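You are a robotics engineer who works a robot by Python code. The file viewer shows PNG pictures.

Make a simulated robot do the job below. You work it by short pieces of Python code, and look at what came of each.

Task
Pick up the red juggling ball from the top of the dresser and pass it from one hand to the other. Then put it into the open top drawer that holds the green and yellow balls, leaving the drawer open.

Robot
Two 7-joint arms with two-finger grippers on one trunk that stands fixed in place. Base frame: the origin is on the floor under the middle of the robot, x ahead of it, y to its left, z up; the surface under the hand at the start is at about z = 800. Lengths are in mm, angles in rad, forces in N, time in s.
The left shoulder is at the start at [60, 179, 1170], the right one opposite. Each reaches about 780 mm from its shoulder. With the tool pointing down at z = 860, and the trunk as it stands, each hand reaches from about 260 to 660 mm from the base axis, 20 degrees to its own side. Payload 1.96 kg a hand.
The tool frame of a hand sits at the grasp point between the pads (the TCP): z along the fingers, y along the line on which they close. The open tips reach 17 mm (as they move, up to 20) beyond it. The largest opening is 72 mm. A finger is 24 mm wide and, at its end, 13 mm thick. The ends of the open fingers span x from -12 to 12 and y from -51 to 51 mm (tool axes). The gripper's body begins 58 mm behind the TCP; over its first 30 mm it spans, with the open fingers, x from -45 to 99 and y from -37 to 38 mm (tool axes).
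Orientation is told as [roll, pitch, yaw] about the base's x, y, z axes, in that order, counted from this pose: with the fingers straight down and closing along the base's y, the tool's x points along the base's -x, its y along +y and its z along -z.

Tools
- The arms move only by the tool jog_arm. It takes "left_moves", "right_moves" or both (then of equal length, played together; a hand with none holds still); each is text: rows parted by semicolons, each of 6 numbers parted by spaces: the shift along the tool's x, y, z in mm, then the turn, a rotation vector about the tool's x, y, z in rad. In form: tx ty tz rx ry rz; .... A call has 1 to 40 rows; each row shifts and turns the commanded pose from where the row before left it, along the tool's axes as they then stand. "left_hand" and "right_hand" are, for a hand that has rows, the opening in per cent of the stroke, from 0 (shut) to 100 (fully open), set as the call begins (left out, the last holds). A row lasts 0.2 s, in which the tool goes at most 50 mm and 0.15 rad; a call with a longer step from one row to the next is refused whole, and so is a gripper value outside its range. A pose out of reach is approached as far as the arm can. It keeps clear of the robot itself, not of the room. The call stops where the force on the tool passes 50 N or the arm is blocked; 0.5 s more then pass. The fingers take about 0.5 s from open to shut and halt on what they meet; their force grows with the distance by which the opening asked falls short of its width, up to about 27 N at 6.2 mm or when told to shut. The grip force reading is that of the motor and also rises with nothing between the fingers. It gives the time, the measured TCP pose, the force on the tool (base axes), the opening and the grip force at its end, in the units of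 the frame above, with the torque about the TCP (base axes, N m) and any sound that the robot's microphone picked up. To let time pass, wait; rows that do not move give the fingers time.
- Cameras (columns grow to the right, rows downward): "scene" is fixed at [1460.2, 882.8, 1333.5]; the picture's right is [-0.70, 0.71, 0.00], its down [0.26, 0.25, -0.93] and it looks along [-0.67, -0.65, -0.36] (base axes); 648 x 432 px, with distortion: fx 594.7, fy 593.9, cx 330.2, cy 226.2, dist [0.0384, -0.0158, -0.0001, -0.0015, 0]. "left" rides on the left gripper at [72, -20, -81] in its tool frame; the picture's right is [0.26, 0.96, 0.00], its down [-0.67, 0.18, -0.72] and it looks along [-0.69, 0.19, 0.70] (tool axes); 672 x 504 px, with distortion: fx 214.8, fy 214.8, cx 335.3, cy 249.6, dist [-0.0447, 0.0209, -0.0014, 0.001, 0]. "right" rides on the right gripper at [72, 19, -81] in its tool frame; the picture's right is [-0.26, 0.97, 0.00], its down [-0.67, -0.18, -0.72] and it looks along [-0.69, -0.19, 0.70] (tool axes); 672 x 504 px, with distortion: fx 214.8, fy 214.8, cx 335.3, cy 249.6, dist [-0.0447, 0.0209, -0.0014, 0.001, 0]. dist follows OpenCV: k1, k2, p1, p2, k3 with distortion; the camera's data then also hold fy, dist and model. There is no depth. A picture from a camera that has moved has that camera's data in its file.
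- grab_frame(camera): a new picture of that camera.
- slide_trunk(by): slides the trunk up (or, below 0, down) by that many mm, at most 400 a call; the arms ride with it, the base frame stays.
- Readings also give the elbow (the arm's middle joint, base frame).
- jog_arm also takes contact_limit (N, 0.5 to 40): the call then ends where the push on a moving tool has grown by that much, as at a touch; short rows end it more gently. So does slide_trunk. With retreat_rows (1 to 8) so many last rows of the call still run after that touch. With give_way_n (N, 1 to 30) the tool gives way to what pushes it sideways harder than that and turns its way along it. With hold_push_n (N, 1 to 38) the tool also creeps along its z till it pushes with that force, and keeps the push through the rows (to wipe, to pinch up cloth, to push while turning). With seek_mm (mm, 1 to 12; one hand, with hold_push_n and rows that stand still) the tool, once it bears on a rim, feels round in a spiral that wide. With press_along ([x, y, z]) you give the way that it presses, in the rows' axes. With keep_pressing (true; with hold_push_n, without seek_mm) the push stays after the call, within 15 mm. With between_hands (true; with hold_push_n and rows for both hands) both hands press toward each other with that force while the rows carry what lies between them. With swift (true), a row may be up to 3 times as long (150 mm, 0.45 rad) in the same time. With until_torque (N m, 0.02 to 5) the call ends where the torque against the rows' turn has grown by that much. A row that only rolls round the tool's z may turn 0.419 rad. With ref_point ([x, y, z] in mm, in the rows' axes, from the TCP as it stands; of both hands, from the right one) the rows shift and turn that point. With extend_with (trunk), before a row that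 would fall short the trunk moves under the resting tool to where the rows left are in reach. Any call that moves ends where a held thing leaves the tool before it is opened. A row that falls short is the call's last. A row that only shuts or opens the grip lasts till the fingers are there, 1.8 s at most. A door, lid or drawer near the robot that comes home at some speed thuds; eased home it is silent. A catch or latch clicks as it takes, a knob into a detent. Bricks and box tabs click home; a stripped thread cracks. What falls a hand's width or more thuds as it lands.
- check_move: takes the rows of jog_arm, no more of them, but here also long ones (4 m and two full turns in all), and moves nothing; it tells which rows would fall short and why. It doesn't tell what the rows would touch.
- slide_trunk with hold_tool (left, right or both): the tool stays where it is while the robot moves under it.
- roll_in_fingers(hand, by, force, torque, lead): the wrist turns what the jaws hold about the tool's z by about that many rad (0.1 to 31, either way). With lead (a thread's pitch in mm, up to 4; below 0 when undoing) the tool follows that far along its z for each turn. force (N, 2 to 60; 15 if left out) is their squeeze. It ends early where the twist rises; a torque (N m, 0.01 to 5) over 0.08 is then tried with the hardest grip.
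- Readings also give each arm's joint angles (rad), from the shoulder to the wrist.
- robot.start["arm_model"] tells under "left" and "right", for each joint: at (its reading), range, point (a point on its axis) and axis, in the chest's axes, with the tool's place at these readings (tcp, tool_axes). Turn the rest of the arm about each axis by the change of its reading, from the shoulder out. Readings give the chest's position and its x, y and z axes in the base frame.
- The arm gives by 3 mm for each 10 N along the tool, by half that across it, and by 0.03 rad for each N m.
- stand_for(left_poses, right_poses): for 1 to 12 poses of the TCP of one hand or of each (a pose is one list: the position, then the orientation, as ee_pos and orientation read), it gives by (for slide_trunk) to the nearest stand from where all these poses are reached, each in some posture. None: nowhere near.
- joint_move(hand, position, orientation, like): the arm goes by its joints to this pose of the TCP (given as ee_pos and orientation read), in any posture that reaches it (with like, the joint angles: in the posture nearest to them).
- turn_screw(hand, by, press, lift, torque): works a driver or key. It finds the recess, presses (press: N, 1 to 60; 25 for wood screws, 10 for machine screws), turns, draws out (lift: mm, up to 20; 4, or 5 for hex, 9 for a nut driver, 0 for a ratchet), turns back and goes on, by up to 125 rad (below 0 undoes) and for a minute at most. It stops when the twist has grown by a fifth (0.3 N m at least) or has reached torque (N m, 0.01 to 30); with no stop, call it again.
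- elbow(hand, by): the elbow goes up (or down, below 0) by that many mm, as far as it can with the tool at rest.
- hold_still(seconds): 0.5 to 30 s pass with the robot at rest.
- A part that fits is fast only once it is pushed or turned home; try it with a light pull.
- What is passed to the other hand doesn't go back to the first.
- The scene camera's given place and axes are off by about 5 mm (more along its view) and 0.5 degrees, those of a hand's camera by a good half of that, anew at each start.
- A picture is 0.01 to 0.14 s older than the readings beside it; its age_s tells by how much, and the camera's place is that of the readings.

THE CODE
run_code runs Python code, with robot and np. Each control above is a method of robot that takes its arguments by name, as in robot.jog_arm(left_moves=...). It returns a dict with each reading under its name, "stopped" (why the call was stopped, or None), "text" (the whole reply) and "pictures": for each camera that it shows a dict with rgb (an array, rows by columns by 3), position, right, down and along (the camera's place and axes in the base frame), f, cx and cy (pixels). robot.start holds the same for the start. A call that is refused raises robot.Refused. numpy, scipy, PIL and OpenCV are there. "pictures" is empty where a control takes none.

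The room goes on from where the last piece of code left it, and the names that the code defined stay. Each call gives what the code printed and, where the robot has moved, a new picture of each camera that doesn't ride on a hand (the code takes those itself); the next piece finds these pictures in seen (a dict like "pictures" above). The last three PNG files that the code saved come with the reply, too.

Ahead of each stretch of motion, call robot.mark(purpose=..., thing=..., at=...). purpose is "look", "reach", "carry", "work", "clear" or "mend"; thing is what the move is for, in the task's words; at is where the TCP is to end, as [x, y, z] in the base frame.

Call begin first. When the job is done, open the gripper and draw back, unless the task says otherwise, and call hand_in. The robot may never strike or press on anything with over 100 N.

Request:
begin()

```text
The code runs in /workdir/runs/start0.
clock: 0.0
left_ee_pos: [384.8, 120.8, 1097.5]
left_orientation: [0.001, -0.001, 0.0]
left_wrist_force: [0.4, 0.3, -0.6]
left_wrist_torque: [-0.03, 0.0, 0.01]
left_gripper_width: 72.0
left_grasp_force: 0.1
left_joint angles: [-0.218, 0.061, -0.042, 2.119, 0.003, 0.96, 0.175]
left_elbow: [106.9, 169.7, 1434.3]
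right_ee_pos: [365.9, -221.7, 1042.8]
right_orientation: [0.0, 0.001, 0.0]
right_wrist_force: [-0.7, 0.0, 0.2]
right_wrist_torque: [-0.02, 0.0, -0.01]
right_gripper_width: 72.0
right_grasp_force: 0.1
right_joint angles: [0.119, 0.117, -0.021, 2.264, 0.003, 0.761, -0.143]
right_elbow: [125.0, -185.2, 1433.0]
trunk travel left (down, up): [-715.0, 275.0]
chest position: [0.6, -0.4, 1169.5]
chest axes: [[1.0, 0.0004, -0.0012], [-0.0004, 1.0, 0.0002], [0.0012, -0.0002, 1.0]]
at 0 s; pictures: scene
```

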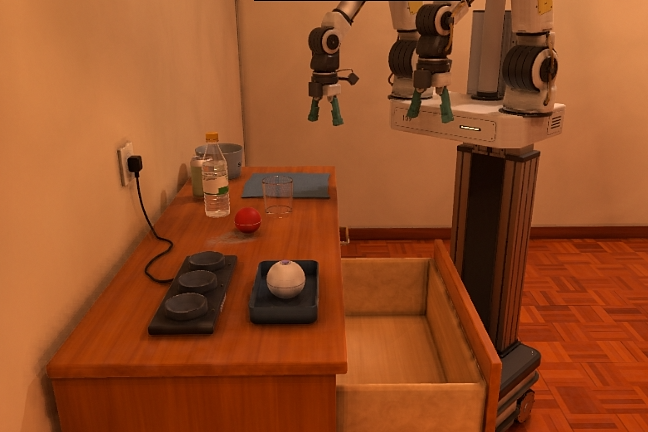

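```python
from PIL import Image
import cv2, json
print(robot.start.keys())
print(robot.start['arm_model'])
P={}
for c in ['scene','left','right']:
    r=robot.grab_frame(camera=c)
    p=r['pictures'][c]; P[c]=p
    print(c,{k:v for k,v in p.items() if k!='rgb'})
    Image.fromarray(p['rgb']).resize((p['rgb'].shape[1]*2,p['rgb'].shape[0]*2),Image.LANCZOS).save(f'{c}0.png')
print(r['text'])
```

```text
dict_keys(['stopped', 'text', 'clock', 'left_ee_pos', 'left_orientation', 'left_wrist_force', 'left_wrist_torque', 'left_gripper_width', 'left_grasp_force', 'left_joint angles', 'left_elbow', 'right_ee_pos', 'right_orientation', 'right_wrist_force', 'right_wrist_torque', 'right_gripper_width', 'right_grasp_force', 'right_joint angles', 'right_elbow', 'trunk travel left (down, up)', 'chest position', 'chest axes', 'pictures', 'arm_model'])
{'left': {'at': [-0.21834, 0.06144, -0.04241, 2.119, 0.00314, 0.95993, 0.17436], 'range': [[-2.25147, 2.25147], [-0.31416, 2.70526], [-2.56563, 2.56563], [0.03491, 2.56563], [-2.86234, 2.86234], [-2.00713, 0.95993], [-3.00197, 3.00197]], 'point': [[58.8, 178.8, -99.6], [58.6, 178.8, 0.4], [63.4, 177.8, 81.2], [108.5, 169.3, 267.8], [208.9, 151.5, 238.9], [380.9, 121.3, 117.2], [381.1, 121.2, 47.2]], 'axis': [[-0.0012, 0.0002, 1.0], [0.2165, 0.9763, 0.0], [-0.0588, 0.0131, -0.9982], [0.175, 0.9846, 0.0026], [-0.8082, 0.1421, 0.5715], [0.1732, 0.9849, 0.0], [-0.0024, 0.0004, 1.0]], 'slides': [False, False, False, False, False, False, False], 'tcp': [381.4, 121.2, -70.8], 'tool_axes': [[-1.0, -0.0003, -0.0024], [-0.0003, 1.0, -0.0004], [0.0024, -0.0004, -1.0]]}, 'right': {'at': [0.11903, 0.11711, -0.02112, 2.26334, 0.00401, 0.76096, -0.14347], 'range': [[-2.25147, 2.25147], [-0.31416, 2.70526], [-2.56563, 2.56563], [0.03491, 2.56563], [-2.86234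, 2.86234], [-2.00713, 0.95993], [-3.00197, 3.00197]], 'point': [[58.8, -178.3, -99.5], [58.6, -178.3, 0.5], [68.0, -179.4, 80.9], [123.7, -186.8, 264.6], [216.9, -200.0, 216.0], [362.4, -220.9, 62.0], [362.5, -220.9, -8.0]], 'axis': [[0.0012, -0.0002, -1.0], [0.1188, 0.9929, -0.0001], [0.1149, -0.0136, 0.9933], [0.1396, 0.9902, -0.0026], [0.6835, -0.0983, -0.7233], [0.1425, 0.9898, 0.0002], [0.0013, 0.0001, -1.0]], 'slides': [False, False, False, False, False, False, False], 'tcp': [362.7, -220.9, -126.0], 'tool_axes': [[-1.0, -0.0004, -0.0013], [-0.0004, 1.0, 0.0001], [0.0013, 0.0001, -1.0]]}}
scene {'position': array([1460.2,  882.8, 1333.5]), 'right': array([-0.7001,  0.714 ,  0.    ]), 'down': array([ 0.2561,  0.2511, -0.9335]), 'along': array([-0.6665, -0.6536, -0.3586]), 'f': 594.7, 'cx': 330.2, 'cy': 226.2, 'fy': 593.9, 'dist': array([ 0.0384, -0.0158, -0.0001, -0.0015,  0.    ]), 'model': 'radial', 'age_s': 0.045}
left {'position': array([ 312.4,  102.3, 1178.1]), 'right': array([-2.615e-01,  9.652e-01, -8.000e-04]), 'down': array([0.6744, 0.1834, 0.7153]), 'along': array([ 0.6905,  0.1865, -0.6988]), 'f': 214.8, 'cx': 335.3, 'cy': 249.6, 'fy': 214.8, 'dist': array([-0.0447,  0.0209, -0.0014,  0.001 ,  0.    ]), 'model': 'radial', 'age_s': 0.039}
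right {'position': array([ 294.6, -201.8, 1123.3]), 'right': array([ 2.617e-01,  9.652e-01, -1.000e-04]), 'down': array([ 0.6748, -0.1828,  0.715 ]), 'along': array([ 0.6901, -0.1873, -0.6991]), 'f': 214.8, 'cx': 335.3, 'cy': 249.6, 'fy': 214.8, 'dist': array([-0.0447,  0.0209, -0.0014,  0.001 ,  0.    ]), 'model': 'radial', 'age_s': 0.034}
taken
at 0 s; pictures: scene0.png, left0.png, right0.png
```

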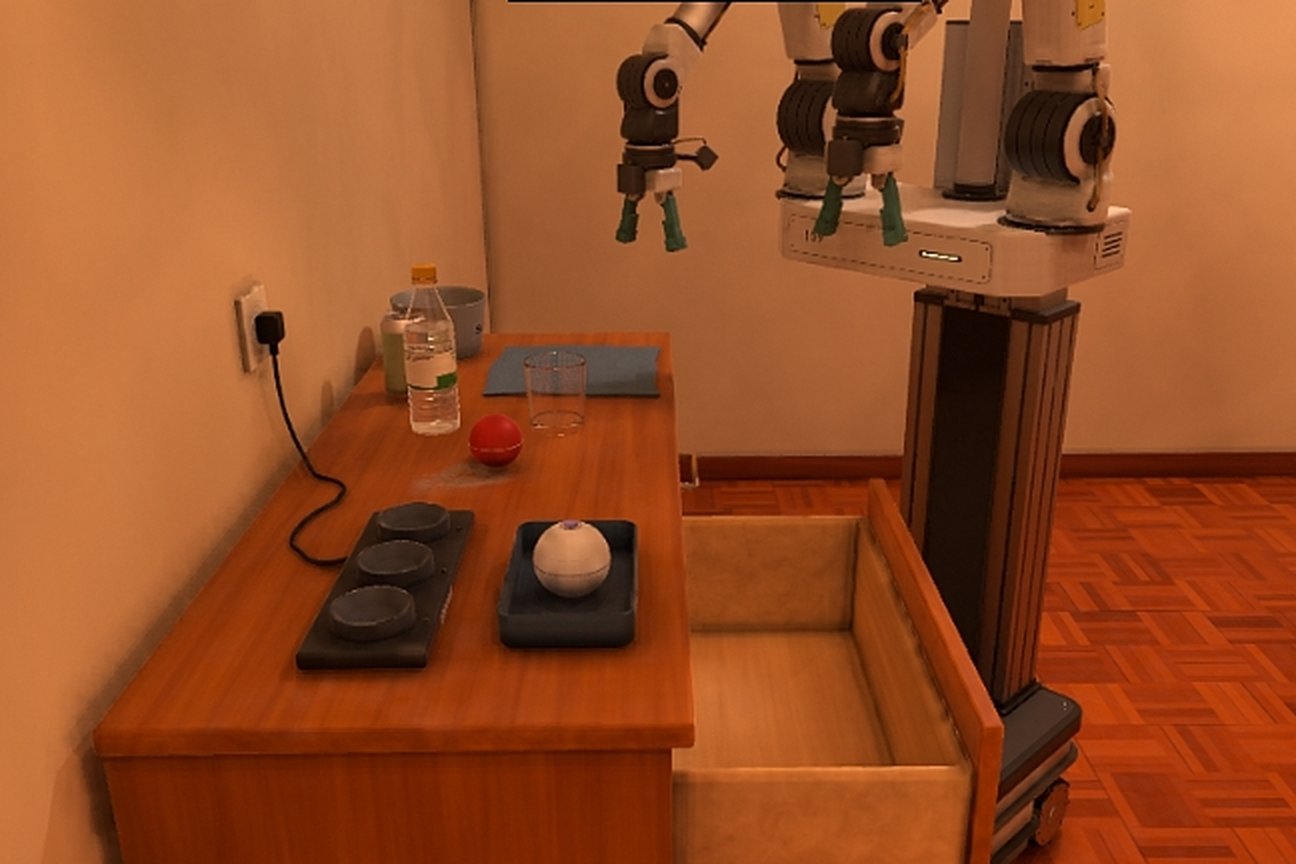

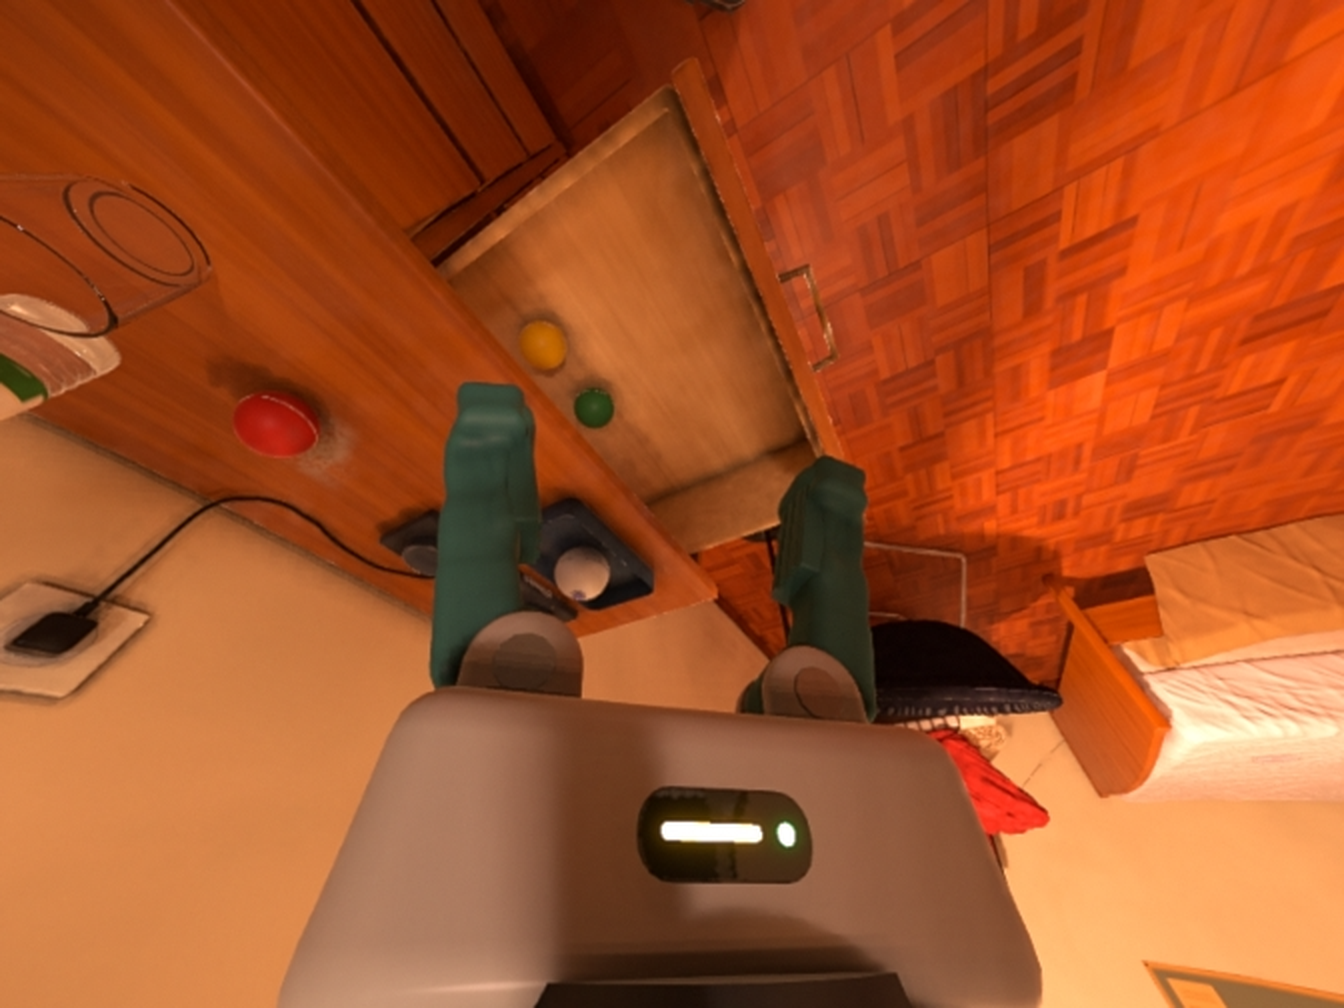

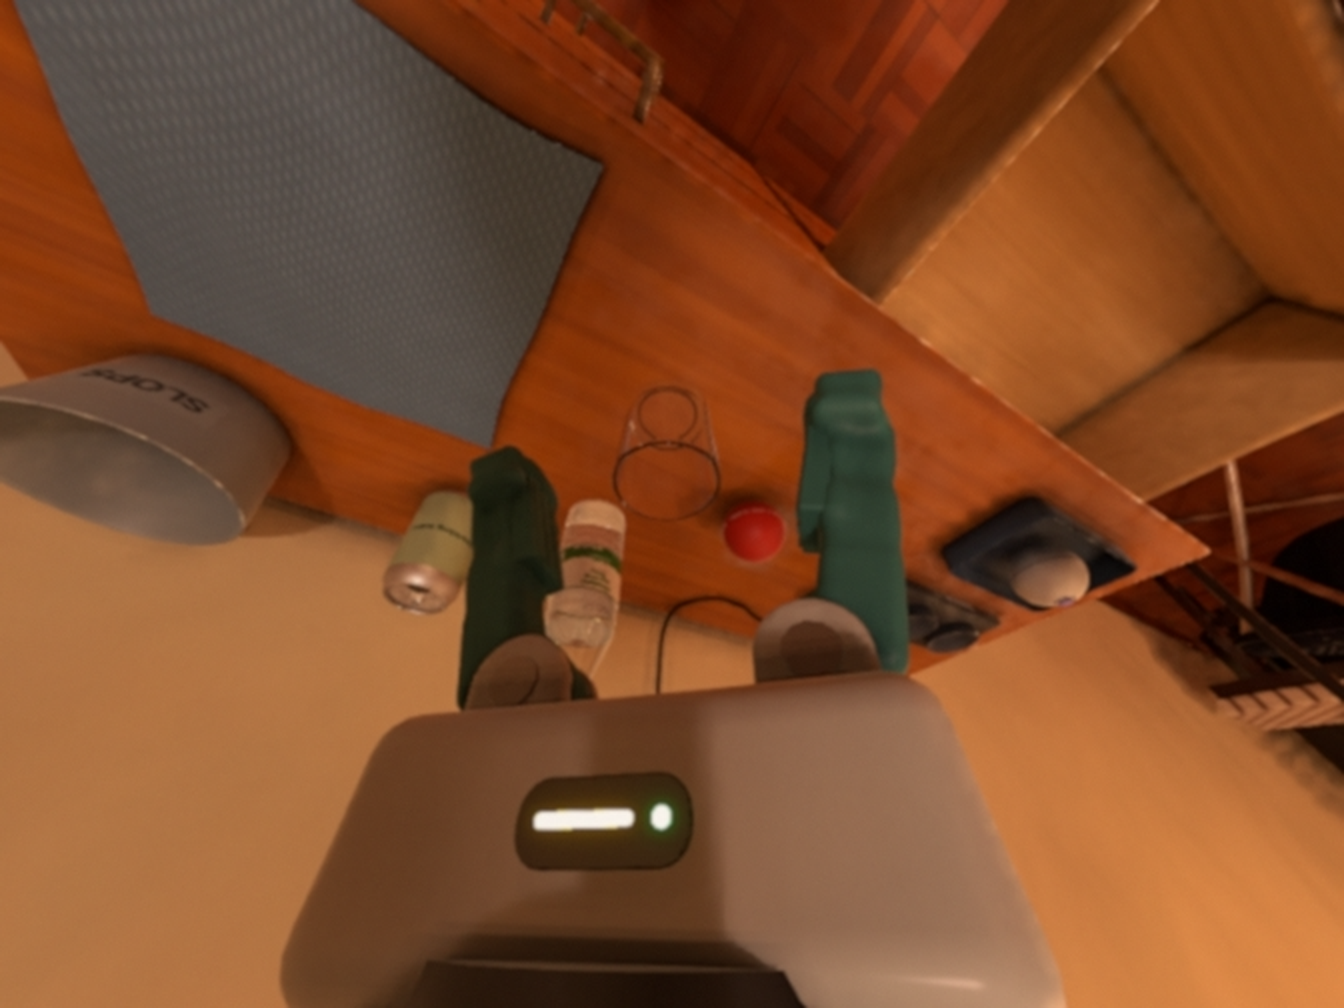

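```python
from scipy.spatial.transform import Rotation as Rot
def Kd(p): return np.array([[p['f'],0,p['cx']],[0,p.get('fy',p['f']),p['cy']],[0,0,1.]]), np.array(p.get('dist',[0]*5),float)
def camR(p): return np.array([p['right'],p['down'],p['along']],float)
def ray(p,uv):
    K,d=Kd(p)
    n=cv2.undistortPointsIter(np.array([[uv]],float),K,d,None,None,(cv2.TERM_CRITERIA_COUNT|cv2.TERM_CRITERIA_EPS,100,1e-9))[0,0]
    v=camR(p).T@np.array([n[0],n[1],1.]); return np.array(p['position'],float), v/np.linalg.norm(v)
def onz(p,uv,z):
    o,v=ray(p,uv); return o+v*(z-o[2])/v[2]
def tri(obs):
    A=np.zeros((3,3));b=np.zeros(3);rs=[]
    for p,uv in obs:
        o,v=ray(p,uv); M=np.eye(3)-np.outer(v,v); A+=M;b+=M@o; rs.append((o,M))
    x=np.linalg.solve(A,b); return x,[round(float(np.linalg.norm(M@(x-o))),1) for o,M in rs]
def proj(p,X):
    K,d=Kd(p); X=np.atleast_2d(np.array(X,float)); c=(X-p['position'])@camR(p).T
    return cv2.projectPoints(c,np.zeros(3),np.zeros(3),K,d)[0][:,0]
def crop(p,x0,y0,x1,y1,s,name):
    im=Image.fromarray(p['rgb'][y0:y1,x0:x1]).resize(((x1-x0)*s,(y1-y0)*s),Image.BICUBIC); im.save(name)
def h(u,v): return ((u+.5)/2-.5,(v+.5)/2-.5)
S,L,Rr=P['scene'],P['left'],P['right']
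np.set_printoptions(precision=1,suppress=True)
print('ball',tri([(S,h(496,440)),(L,h(275,424)),(Rr,h(754,533))]))
print('white ball',tri([(S,h(572,560)),(L,h(582,573)),(Rr,h(1051,578))]))
print('dresser corner',tri([(S,h(694,724)),(L,h(718,596)),(Rr,h(1209,551))]))
print('drawer front far',tri([(S,h(878,480)),(L,h(686,64))]))
print('glass bottom',tri([(S,h(557,422)),(L,h(137,232)),(Rr,h(667,414))]))
print('glass top',tri([(S,h(555,361)),(Rr,h(666,480))]))
crop(S,190,110,330,260,7,'a.png'); crop(L,80,160,200,260,8,'b.png'); crop(Rr,290,180,420,310,8,'c.png')
```

```text
ball (array([ 642.5, -205.2,  838.6]), [7.6, 4.4, 3.7])
white ball (array([806. , 116.3, 845.3]), [7.6, 4.8, 3.4])
dresser corner (array([878.1, 338.4, 800.7]), [7.3, 4.4, 3.2])
drawer front far (array([304.3, 116.1, 774.6]), [6.5, 6.5])
glass bottom (array([ 499.5, -258.7,  810.7]), [6.1, 4.5, 2.5])
glass top (array([ 497.1, -258.6,  892.9]), [3.9, 3.9])
at 0 s; pictures: a.png, b.png, c.png
```

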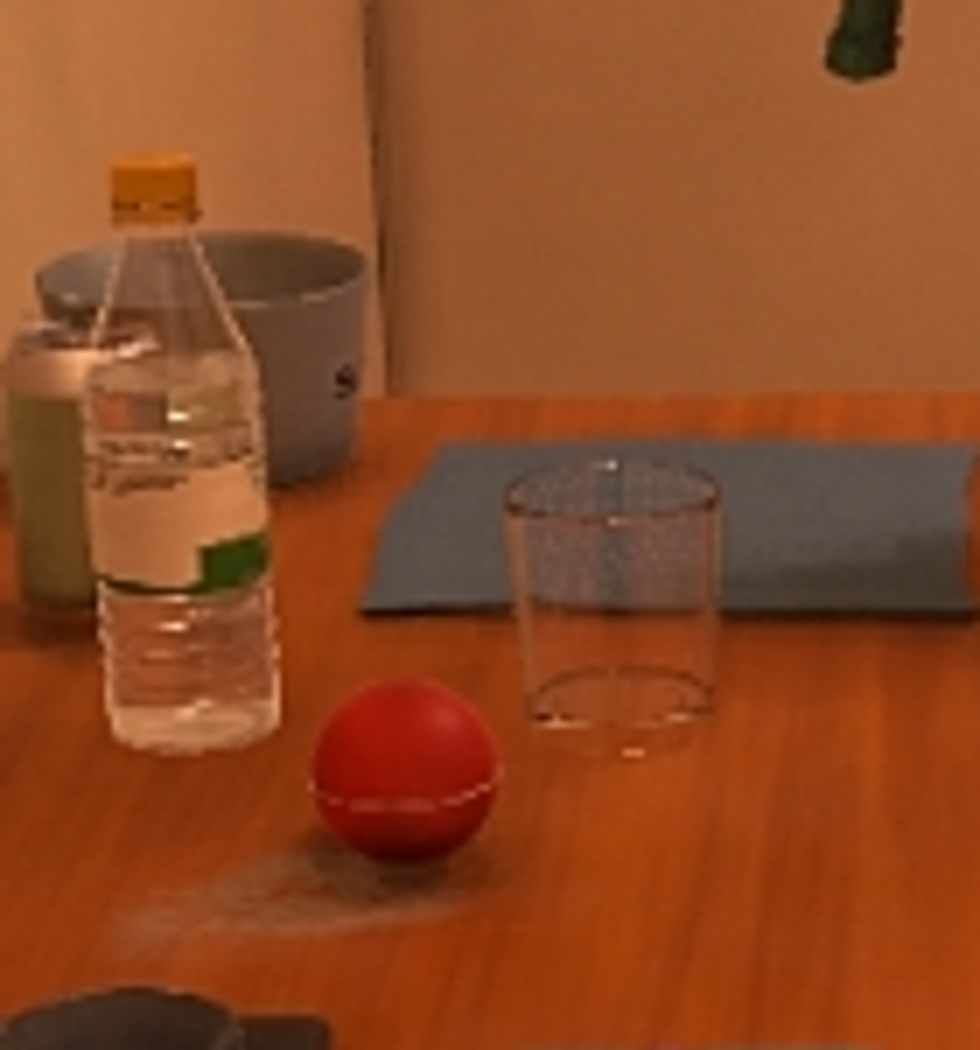

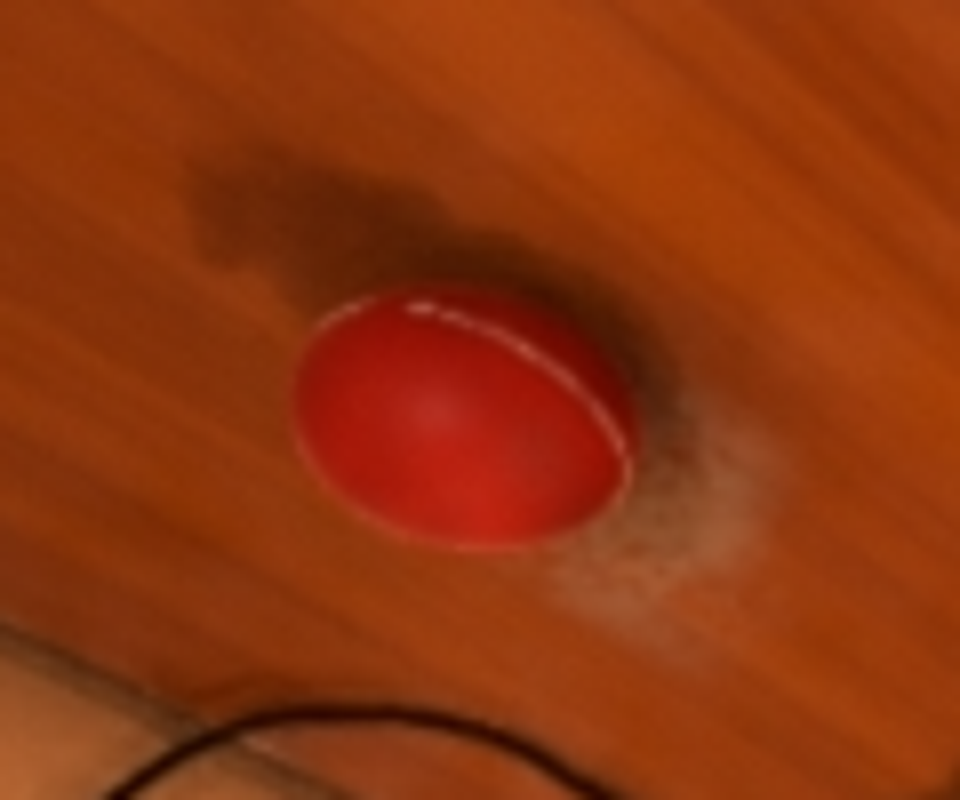

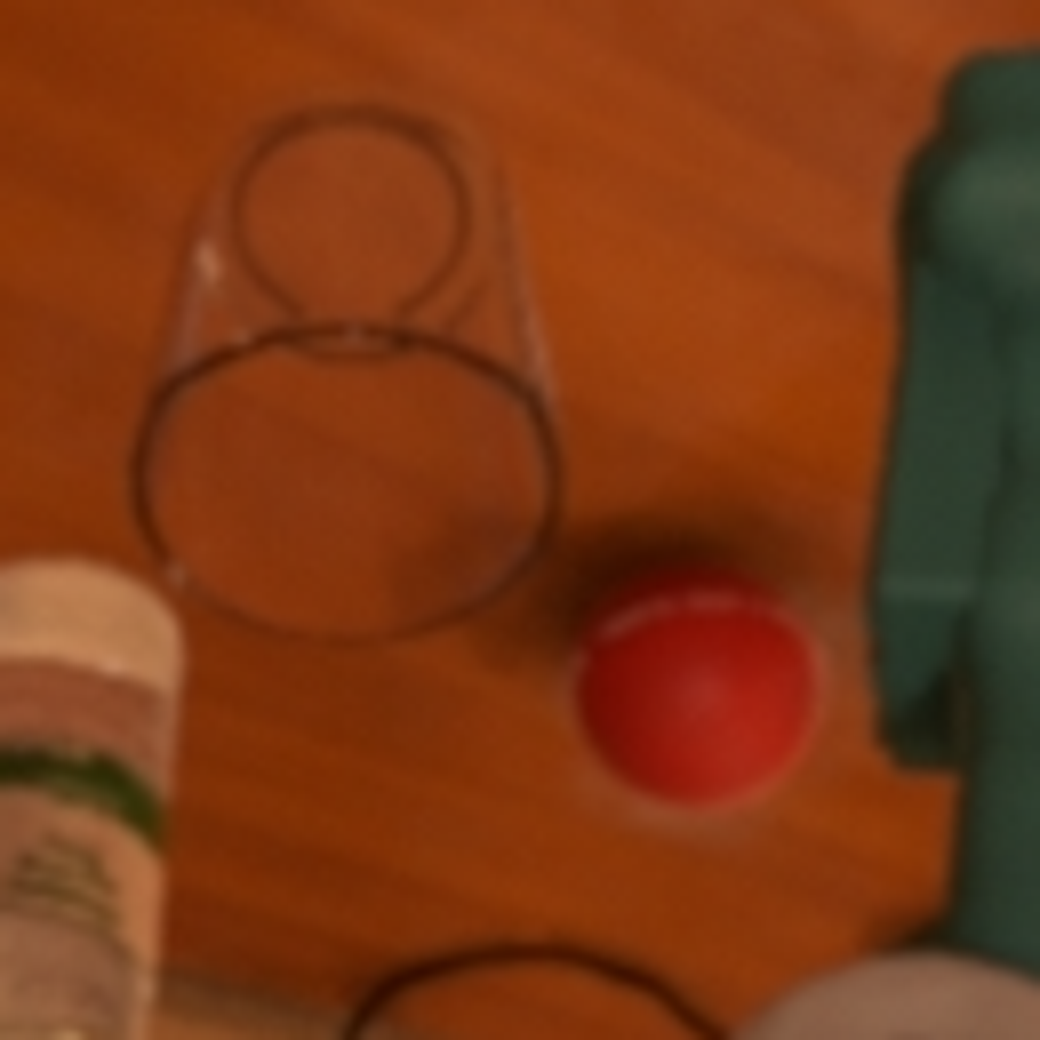

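```python
from scipy.optimize import least_squares
from scipy.ndimage import map_coordinates, gaussian_filter
def redness(rgb):
    f=rgb.astype(float)+4
    return np.log(f[...,0]/f[...,1])
def outline(p,c,rmin,rmax,n=72,thr=None):
    g=p['rgb'].astype(float)
    ratio=(g[...,1]-0.8*g[...,2])/(g[...,0]+8)   # low on the ball, high on wood
    pts=[]
    rs=np.arange(rmin,rmax,0.1)
    for a in np.linspace(0,2*np.pi,n,endpoint=False):
        xs=c[0]+rs*np.cos(a); ys=c[1]+rs*np.sin(a)
        v=map_coordinates(ratio,[ys,xs],order=1)
        lo=np.median(v[:15]); hi=np.median(v[-15:])
        if hi-lo<0.06: continue
        t=(lo+hi)/2
        idx=np.where(v<t)[0]
        if len(idx)==0: continue
        i=idx[-1]; pts.append((xs[i],ys[i]))
    return np.array(pts)
def cone(p,pts):
    V=np.array([ray(p,q)[1] for q in pts]); d=V.mean(0); d/=np.linalg.norm(d)
    def f(x):
        dd=x[:3]/np.linalg.norm(x[:3]); return np.r_[(np.arccos(np.clip(V@dd,-1,1))-x[3])*p['f'],(np.linalg.norm(x[:3])-1)*100]
    s=least_squares(f,np.r_[d,np.arccos(V@d).mean()],loss='soft_l1',f_scale=0.3)
    return s.x[:3]/np.linalg.norm(s.x[:3]),s.x[3],np.std(s.fun[:-1])
B0=np.array([642.5,-205.2,838.6])
for nm,p,c,r0,r1 in [('S',S,h(496,440),7,18),('L',L,h(275,424),9,27),('R',Rr,h(754,533),9,20)]:
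    pts=outline(p,c,r0,r1); d,a,e=cone(p,pts)
    dist=np.linalg.norm(B0-p['position'])
    print(nm,len(pts),'diam',round(2*dist*np.sin(a),1),round(e,2),p['position']+d*dist)
for z in (800,805):
    print(z,'edge',[onz(Rr,h(*q),z) for q in [(1209,551),(880,305),(640,125)]],[onz(L,h(*q),z) for q in [(718,596),(415,240),(190,0)]])
print('bottle base',onz(S,h(435,424),803),'cap',tri([(S,h(424,268)),]+[(S,h(424,268))]) if 0 else '')
print('bottle base tri',tri([(S,h(435,424)),(Rr,h(596,522))]))
print('drawer')
print('near wall top far-from-dresser',tri([(S,h(862,517)),(L,h(668,88))]))
print('far wall top front',tri([(S,h(968,768)),(L,h(818,462))]))
print('floor corner right-front',tri([(S,h(852,630)),(L,h(672,108))]))
print('floor corner left-front',tri([(Rr,h(1272,298)),(L,h(806,440))]))
print('front top corner left',tri([(S,h(992,724)),(L,h(835,458))]))
crop(L,190,20,450,300,4,'a.png'); crop(S,320,220,520,432,5,'b.png')
```

```text
S 72 diam 63.3 0.2 [ 640.  -200.8  833.2]
L 72 diam 62.9 0.14 [ 645.4 -204.6  840.8]
R 72 diam 61.5 0.27 [ 642.2 -208.5  838.2]
800 edge [array([879.8, 335.7, 800. ]), array([454.9, -84.7, 800. ]), array([ 311.7, -225.3,  800. ])] [array([884.2, 336.6, 800. ]), array([456.5, -68.7, 800. ]), array([ 365.3, -168.9,  800. ])]
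805 edge [array([870.8, 327.4, 805. ]), array([452.4, -86.5, 805. ]), array([ 311.5, -224.9,  805. ])] [array([876.6, 333.5, 805. ]), array([454.6, -66.4, 805. ]), array([ 364.6, -165.3,  805. ])]
bottle base [ 607.4 -372.6  803. ] cap 
bottle base tri (array([ 612.3, -371.1,  808.4]), [4.9, 4.9])
drawer
near wall top far-from-dresser (array([319.8, 107.2, 726.9]), [6.2, 6.2])
far wall top front (array([649.2, 440.8, 691.9]), [19.8, 19.8])
floor corner right-front (array([337. , 114.9, 576.8]), [6.0, 6.0])
floor corner left-front (array([686.4, 445.5, 587. ]), [5.5, 5.5])
front top corner left (array([615.9, 441.8, 721.1]), [20.2, 20.2])
at 0 s; pictures: a.png, b.png
```

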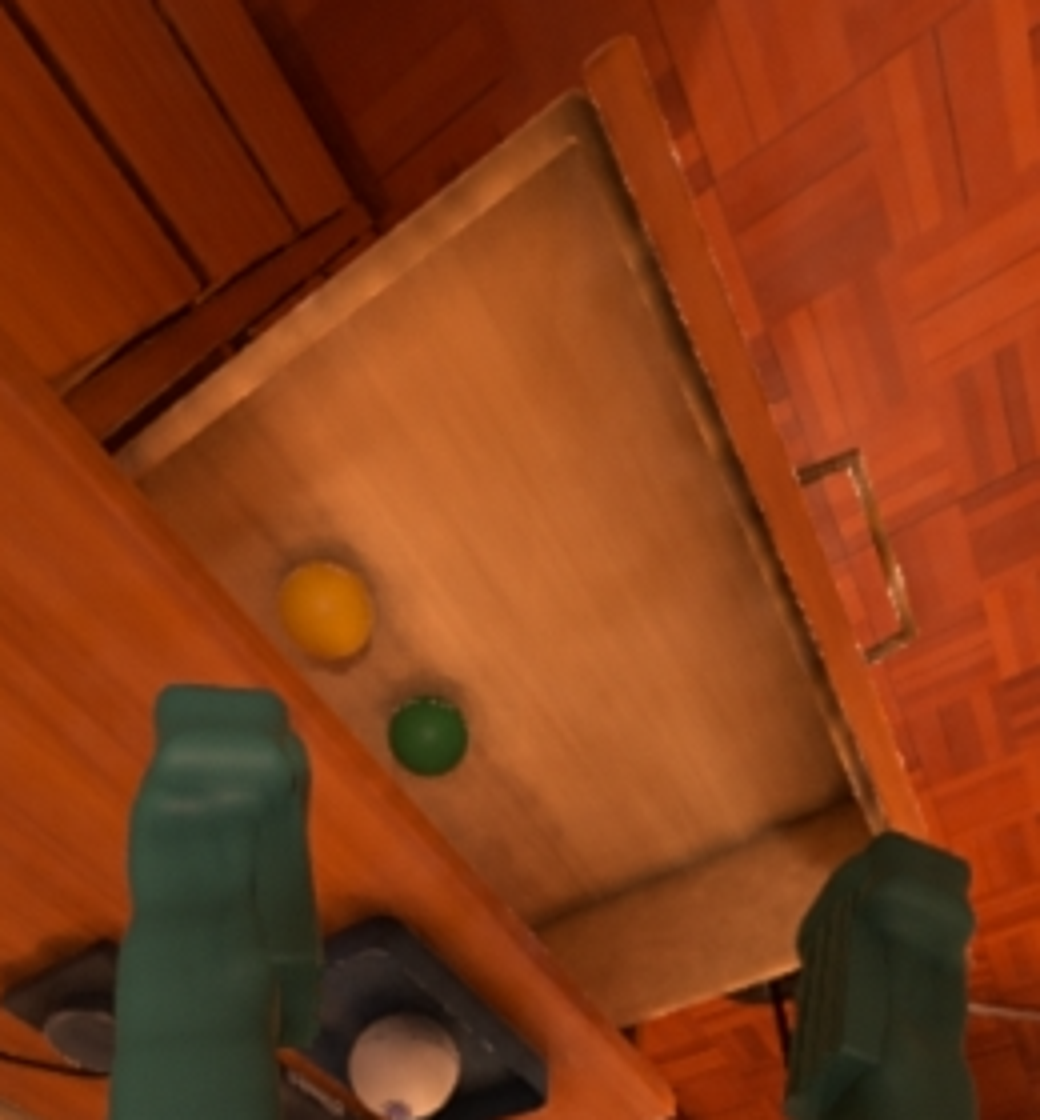

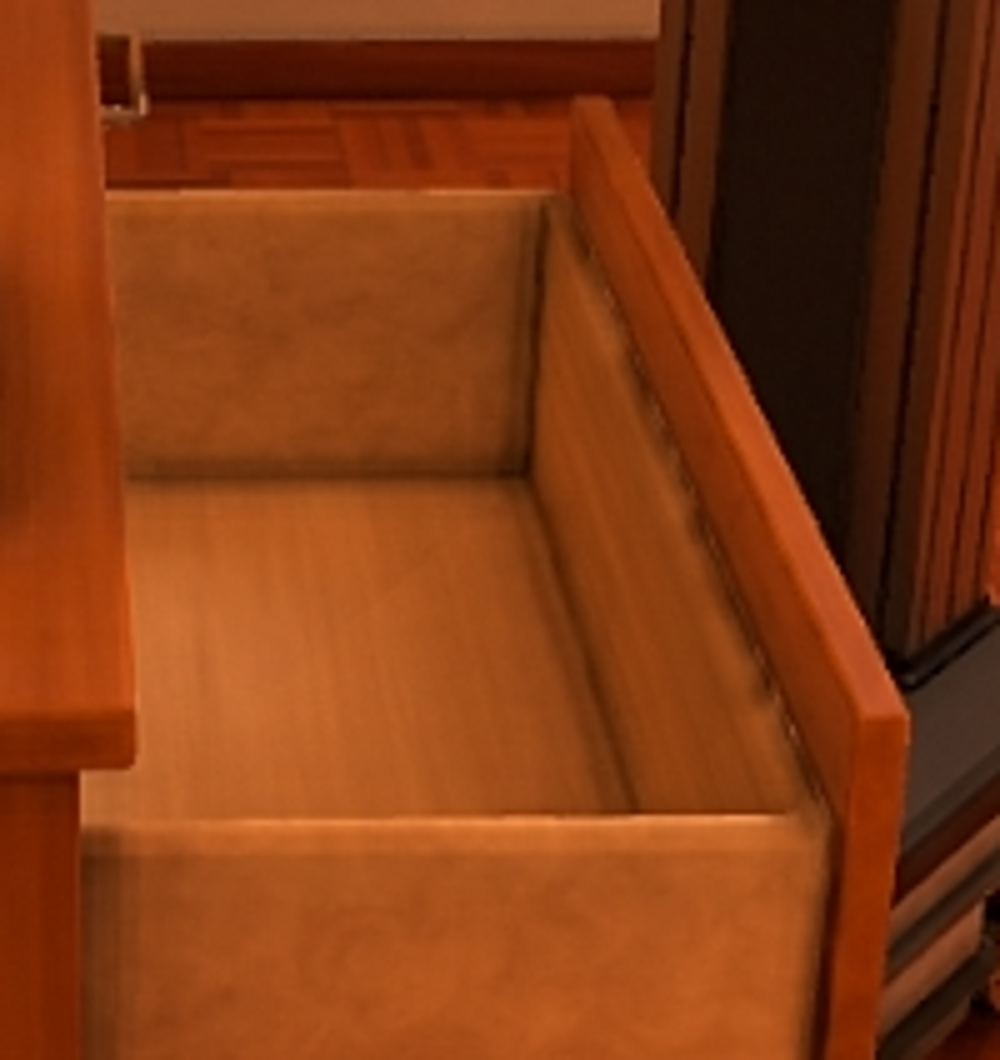

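```python
np.set_printoptions(precision=2,suppress=True,linewidth=160)
R0=np.diag([-1.,1,-1])
def o2R(o): return Rot.from_euler('xyz',o).as_matrix()@R0
def R2o(R): return Rot.from_matrix(R@R0).as_euler('xyz')
AM=robot.start['arm_model']; CH=np.array(robot.start['chest position'])
def fk(hand,q,dz=0):
    m=AM[hand]; R=np.eye(3); t=np.zeros(3); pts=[];axs=[]
    for i in range(7):
        p=np.array(m['point'][i]); a=np.array(m['axis'][i]); a=a/np.linalg.norm(a)
        pts.append(R@p+t+CH+[0,0,dz]); axs.append(R@a)
        Ri=Rot.from_rotvec(a*(q[i]-m['at'][i])).as_matrix()
        t=R@(p-Ri@p)+t; R=R@Ri
    return R@np.array(m['tcp'])+t+CH+[0,0,dz], R@np.array(m['tool_axes']).T, np.array(pts), np.array(axs)
def ik(hand,p,R,q0,dz=0,w=0.5):
    rg=np.array(AM[hand]['range'])
    def f(q):
        pp,RR,_,_=fk(hand,q,dz)
        return np.r_[pp-p,300*Rot.from_matrix(RR@R.T).as_rotvec(),w*(q-q0)]
    s=least_squares(f,np.clip(q0,rg[:,0]+1e-3,rg[:,1]-1e-3),bounds=(rg[:,0],rg[:,1]))
    return s.x,np.linalg.norm(s.fun[:6])
def Rx(d): return Rot.from_euler('x',d,degrees=True).as_matrix()
def Ry(d): return Rot.from_euler('y',d,degrees=True).as_matrix()
def Rz(d): return Rot.from_euler('z',d,degrees=True).as_matrix()
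for nm,q in (('yellow',(543,345)),('green',(594,408))):
    X=onz(L,h(*q),612); print(nm,X,'s,t',(X[0]-X[1])/2**.5,(X[0]+X[1])/2**.5)
qL0=np.array(AM['left']['at']); qR0=np.array(AM['right']['at'])
print(fk('left',qL0)[0],fk('right',qR0)[0])
Bc=np.array([642.5,-205.5,835.])
for tilt in (15,20,25,30):
  for yaw in (-30,-45):
    R=Ry(-tilt)@Rz(yaw)@R0
    q,e=ik('right',Bc,R,qR0); print(tilt,yaw,R[:,2],q,round(e,2))
print('handover')
for H in ([400,0,1000],[450,0,1000],[500,0,1000],[450,0,1080],[500,0,1080]):
  for fw,dn in ((0,0),(15,0),(0,15),(10,10)):
    Rr_=Rz(-fw)@Rx(90-dn)@Rz(-90)@R0; Rl_=Rz(fw)@Rx(-90+dn)@R0
    out=[]
    for hand,R,q0,sg in (('right',Rr_,qR0,1),('left',Rl_,qL0,-1)):
        for j5,j6 in ((1.2,0.8),(-1.2,0.8),(1.2,-1.2),(-1.2,-1.2)):
            qq=q0.copy(); qq[4]=j5; qq[5]=j6
            q,e=ik(hand,np.array(H,float),R,qq)
            if e<1: out.append((hand,q))
    print(H,fw,dn)
    if H==[450,0,1000] or H==[500,0,1080]:
        for o in out: print('   ',o)
```

```text
yellow [622.29   1.54 612.  ] s,t 438.9350391091446 441.1107119798883
green [706.71  84.62 612.  ] s,t 439.87977732026155 559.5572224711802
[ 382.   120.8 1098.7] [ 363.3 -221.3 1043.5]
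15 -30 [ 0.26  0.   -0.97] [ 0.01  1.38 -0.08  0.88  0.15  0.62  0.4 ] 0.01
15 -45 [ 0.26  0.   -0.97] [-0.01  1.38 -0.12  0.88  0.21  0.63  0.63] 0.01
20 -30 [ 0.34  0.   -0.94] [ 0.01  1.32 -0.09  1.02  0.2   0.46  0.35] 0.0
20 -45 [ 0.34  0.   -0.94] [-0.02  1.32 -0.13  1.02  0.27  0.47  0.57] 0.0
25 -30 [ 0.42  0.   -0.91] [ 0.01  1.28 -0.07  1.12  0.25  0.31  0.29] 0.0
25 -45 [ 0.42  0.   -0.91] [-0.01  1.29 -0.11  1.12  0.34  0.31  0.49] 0.0
30 -30 [ 0.5   0.   -0.87] [ 0.04  1.26 -0.03  1.21  0.29  0.16  0.21] 0.0
30 -45 [ 0.5   0.   -0.87] [ 0.02  1.26 -0.06  1.21  0.41  0.16  0.38] 0.0
handover
[400, 0, 1000] 0 0
[400, 0, 1000] 15 0
[400, 0, 1000] 0 15
[400, 0, 1000] 10 10
[450, 0, 1000] 0 0
    ('right', array([0.77, 1.36, 0.87, 1.76, 0.77, 0.96, 0.63]))
    ('right', array([0.77, 1.36, 0.87, 1.76, 0.77, 0.96, 0.63]))
    ('right', array([0.77, 1.36, 0.87, 1.76, 0.77, 0.96, 0.63]))
    ('right', array([ 0.06,  1.03,  0.05,  1.76, -1.62, -1.55, -2.78]))
    ('left', array([ 0.77,  1.36,  0.87,  1.76,  0.77,  0.96, -0.94]))
    ('left', array([ 1.02,  1.78,  1.21,  1.76,  0.02,  0.79, -0.43]))
    ('left', array([-0.41,  1.12, -0.49,  1.76, -1.25, -1.92,  1.98]))
    ('left', array([-0.04,  1.03, -0.07,  1.76, -1.55, -1.63,  1.93]))
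[450, 0, 1000] 15 0
    ('right', array([0.69, 1.18, 0.69, 1.97, 1.35, 0.96, 0.2 ]))
    ('right', array([ 0.61,  1.12,  0.61,  1.97, -1.71, -1.04, -2.96]))
    ('right', array([0.72, 1.21, 0.73, 1.97, 1.32, 0.93, 0.21]))
    ('right', array([-0.1 ,  0.96, -0.11,  1.97, -1.26, -1.59, -2.91]))
    ('left', array([ 0.69,  1.18,  0.69,  1.97,  1.35,  0.96, -1.37]))
    ('left', array([ 0.41,  1.02,  0.4 ,  1.97, -1.56, -1.22,  1.74]))
    ('left', array([-0.31,  1.  , -0.33,  1.97, -1.13, -1.74,  1.86]))
    ('left', array([ 0.05,  0.96,  0.04,  1.97, -1.35, -1.49,  1.78]))
[450, 0, 1000] 0 15
    ('right', array([0.54, 1.01, 0.62, 1.84, 1.03, 0.96, 0.59]))
    ('right', array([0.71, 1.14, 0.82, 1.84, 0.78, 0.82, 0.72]))
    ('right', array([0.54, 1.01, 0.62, 1.84, 1.03, 0.96, 0.59]))
    ('right', array([ 0.04,  0.87,  0.03,  1.84, -1.71, -1.32, -2.69]))
    ('left', array([ 0.55,  1.01,  0.62,  1.84,  1.03,  0.96, -0.98]))
    ('left', array([ 0.99,  1.58,  1.22,  1.84, -0.11,  0.67, -0.21]))
    ('left', array([-0.47,  0.98, -0.55,  1.84, -1.37, -1.68,  2.03]))
    ('left', array([-0.13,  0.88, -0.16,  1.84, -1.6 , -1.43,  2.01]))
[450, 0, 1000] 10 10
    ('right', array([0.55, 1.  , 0.58, 1.96, 1.33, 0.96, 0.35]))
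    ('right', array([0.94, 1.37, 1.02, 1.96, 0.69, 0.57, 0.7 ]))
    ('right', array([0.61, 1.03, 0.64, 1.96, 1.28, 0.91, 0.37]))
    ('right', array([-0.05,  0.87, -0.06,  1.96, -1.44, -1.39, -2.81]))
    ('left', array([ 0.55,  1.  ,  0.58,  1.96,  1.33,  0.96, -1.22]))
    ('left', array([ 1.12,  1.77,  1.26,  1.96, -0.3 ,  0.49, -0.11]))
    ('left', array([-0.37,  0.93, -0.41,  1.96, -1.26, -1.61,  1.95]))
    ('left', array([-0.04,  0.87, -0.05,  1.96, -1.44, -1.39,  1.9 ]))
[500, 0, 1000] 0 0
[500, 0, 1000] 15 0
[500, 0, 1000] 0 15
[500, 0, 1000] 10 10
[450, 0, 1080] 0 0
[450, 0, 1080] 15 0
[450, 0, 1080] 0 15
[450, 0, 1080] 10 10
[500, 0, 1080] 0 0
    ('right', array([0.79, 1.31, 1.07, 1.64, 0.66, 0.96, 0.94]))
    ('right', array([0.79, 1.31, 1.07, 1.64, 0.66, 0.96, 0.94]))
    ('right', array([0.79, 1.31, 1.07, 1.64, 0.66, 0.96, 0.94]))
    ('right', array([ 0.04,  0.88,  0.03,  1.64, -1.61, -1.57, -2.52]))
    ('left', array([ 0.79,  1.31,  1.07,  1.64,  0.66,  0.96, -0.63]))
    ('left', array([ 0.9 ,  1.61,  1.34,  1.64,  0.15,  0.85, -0.31]))
    ('left', array([-0.4 ,  0.98, -0.54,  1.64, -1.25, -1.89,  2.24]))
    ('left', array([-0.04,  0.89, -0.08,  1.64, -1.54, -1.63,  2.19]))
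[500, 0, 1080] 15 0
    ('right', array([0.68, 1.  , 0.79, 1.87, 1.35, 0.96, 0.48]))
    ('right', array([ 0.45,  0.86,  0.52,  1.87, -1.6 , -1.16, -2.69]))
    ('right', array([0.68, 1.  , 0.79, 1.87, 1.35, 0.96, 0.48]))
    ('right', array([-0.06,  0.78, -0.08,  1.87, -1.31, -1.49, -2.65]))
    ('left', array([ 0.68,  1.  ,  0.79,  1.88,  1.35,  0.96, -1.09]))
    ('left', array([ 1.07,  1.83,  1.46,  1.87, -0.24,  0.48, -0.05]))
    ('left', array([-0.31,  0.82, -0.36,  1.87, -1.17, -1.64,  2.11]))
    ('left', array([ 0.02,  0.77,  0.02,  1.87, -1.35, -1.44,  2.05]))
[500, 0, 1080] 0 15
    ('right', array([0.65, 0.99, 0.85, 1.67, 0.8 , 0.96, 0.96]))
    ('right', array([0.65, 0.99, 0.85, 1.67, 0.8 , 0.96, 0.96]))
    ('right', array([0.65, 0.99, 0.85, 1.67, 0.8 , 0.96, 0.96]))
    ('right', array([ 0.03,  0.76,  0.03,  1.67, -1.77, -1.36, -2.41]))
    ('left', array([ 0.65,  0.99,  0.85,  1.68,  0.8 ,  0.96, -0.61]))
    ('left', array([ 0.88,  1.38,  1.3 ,  1.68,  0.08,  0.79, -0.15]))
    ('left', array([-0.49,  0.88, -0.65,  1.68, -1.39, -1.71,  2.3 ]))
    ('left', array([-0.15,  0.77, -0.2 ,  1.68, -1.65, -1.47,  2.29]))
[500, 0, 1080] 10 10
    ('right', array([0.58, 0.87, 0.69, 1.83, 1.23, 0.96, 0.67]))
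    ('right', array([0.77, 1.04, 0.95, 1.83, 0.97, 0.78, 0.79]))
    ('right', array([0.58, 0.87, 0.69, 1.83, 1.23, 0.96, 0.67]))
    ('right', array([-0.01,  0.72, -0.03,  1.83, -1.52, -1.35, -2.53]))
    ('left', array([ 0.58,  0.87,  0.69,  1.83,  1.23,  0.96, -0.9 ]))
    ('left', array([ 1.  ,  1.58,  1.41,  1.83, -0.14,  0.56, -0.  ]))
    ('left', array([-0.4 ,  0.78, -0.48,  1.83, -1.31, -1.58,  2.22]))
    ('left', array([-0.07,  0.72, -0.09,  1.83, -1.49, -1.38,  2.19]))
at 0 s; pictures: none, as the robot has not moved
```

```python
state={k:v for k,v in robot.start.items()}
def pose(hand,r=None):
    r=r or state
    return np.array(r[hand+'_ee_pos'],float), o2R(r[hand+'_orientation'])
def upd(r):
    for k,v in r.items():
        if k!='pictures': state[k]=v
    return r
def rows_from(poses):
    out=[]
    for (p0,Ra),(p1,Rb) in zip(poses[:-1],poses[1:]):
        out.append(np.r_[Ra.T@(p1-p0),Rot.from_matrix(Ra.T@Rb).as_rotvec()])
    return np.array(out)
def txt(rows): return '; '.join(' '.join(f'{v:.2f}' if i<3 else f'{v:.5f}' for i,v in enumerate(r)) for r in rows)
def slerp(Ra,Rb,u): return Ra@Rot.from_rotvec(u*Rot.from_matrix(Ra.T@Rb).as_rotvec()).as_matrix()
def bez(ps,u):
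    ps=[np.array(p,float) for p in ps]
    while len(ps)>1: ps=[a*(1-u)+b*u for a,b in zip(ps[:-1],ps[1:])]
    return ps[0]
def ease(n,r=0.25):
    t=(np.arange(n)+.5)/n; v=np.minimum(1,np.minimum(t,1-t)/r); return np.r_[0,np.cumsum(v)]/v.sum()
def sm(u,a,b):
    x=np.clip((u-a)/(b-a),0,1); return 0.5*x+0.5*x*x*(3-2*x)
def path(ps,Ra,Rb,n,ra=0,rb=1):
    return [(bez(ps,u),slerp(Ra,Rb,sm(u,ra,rb))) for u in ease(n)]
def lim(rows): return np.linalg.norm(rows[:,:3],axis=1).max().round(1),np.linalg.norm(rows[:,3:],axis=1).max().round(3)
def show(r):
    for k in ('stopped','clock'): print(k,r.get(k))
    for hd in ('left','right'):
        print(hd,r[hd+'_ee_pos'],r[hd+'_orientation'],'F',r[hd+'_wrist_force'],'T',r[hd+'_wrist_torque'],'w',r[hd+'_gripper_width'],'g',r[hd+'_grasp_force'],'q',r[hd+'_joint angles'],'elbow',r[hd+'_elbow'])
    print('chest',r['chest position'])
from PIL import ImageDraw
def overlay(p,hand,pts,box,s,name):
    x0,y0,x1,y1=box; im=Image.fromarray(np.clip(255*(p['rgb'][y0:y1,x0:x1]/255.)**0.7,0,255).astype(np.uint8)).resize(((x1-x0)*s,(y1-y0)*s),Image.BICUBIC); d=ImageDraw.Draw(im)
    t,R=pose(hand)
    for q in pts:
        u,v=proj(p,t+R@np.array(q,float))[0]; u=(u+.5-x0)*s; v=(v+.5-y0)*s
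        d.ellipse([u-3,v-3,u+3,v+3],outline=(0,255,255))
    im.save(name)
pts=[(x,y,z) for x in(-12,12) for y in (-49,-36,36,49) for z in (17,)]+[(x,y,-17) for x in (-12,12) for y in (-36,36)]+[(0,0,0)]
overlay(L,'left',pts,(200,170,460,370),5,'a.png'); overlay(Rr,'right',pts,(210,170,470,370),5,'b.png')
Rg=Rz(-30)@Ry(-25)@R0
H=np.array([450,10,1020.]); RhR=Rx(75)@Rz(-90)@R0; RhL=Rx(-75)@R0
p0,Ra=pose('right'); pre=Bc-85*Rg[:,2]
seq=path([p0,p0+[130,20,0],pre-50*Rg[:,2],pre],Ra,Rg,10)+[(Bc,Rg)]
seq+=path([Bc,Bc+[-15,10,130],H+[70,-70,0],H],Rg,RhR,20,0.15,1)[1:]
print(robot.check_move(right_moves=txt(rows_from(seq)))['text'])
p0,Ra=pose('left'); preL=H-90*RhL[:,2]
seq=path([p0,preL+[-20,40,20],preL],Ra,RhL,16)+[(H,RhL)]
print(robot.check_move(left_moves=txt(rows_from(seq)))['text'])
```

```text
every row is in reach
every row is in reach
at 0 s; pictures: scene, a.png, b.png
```

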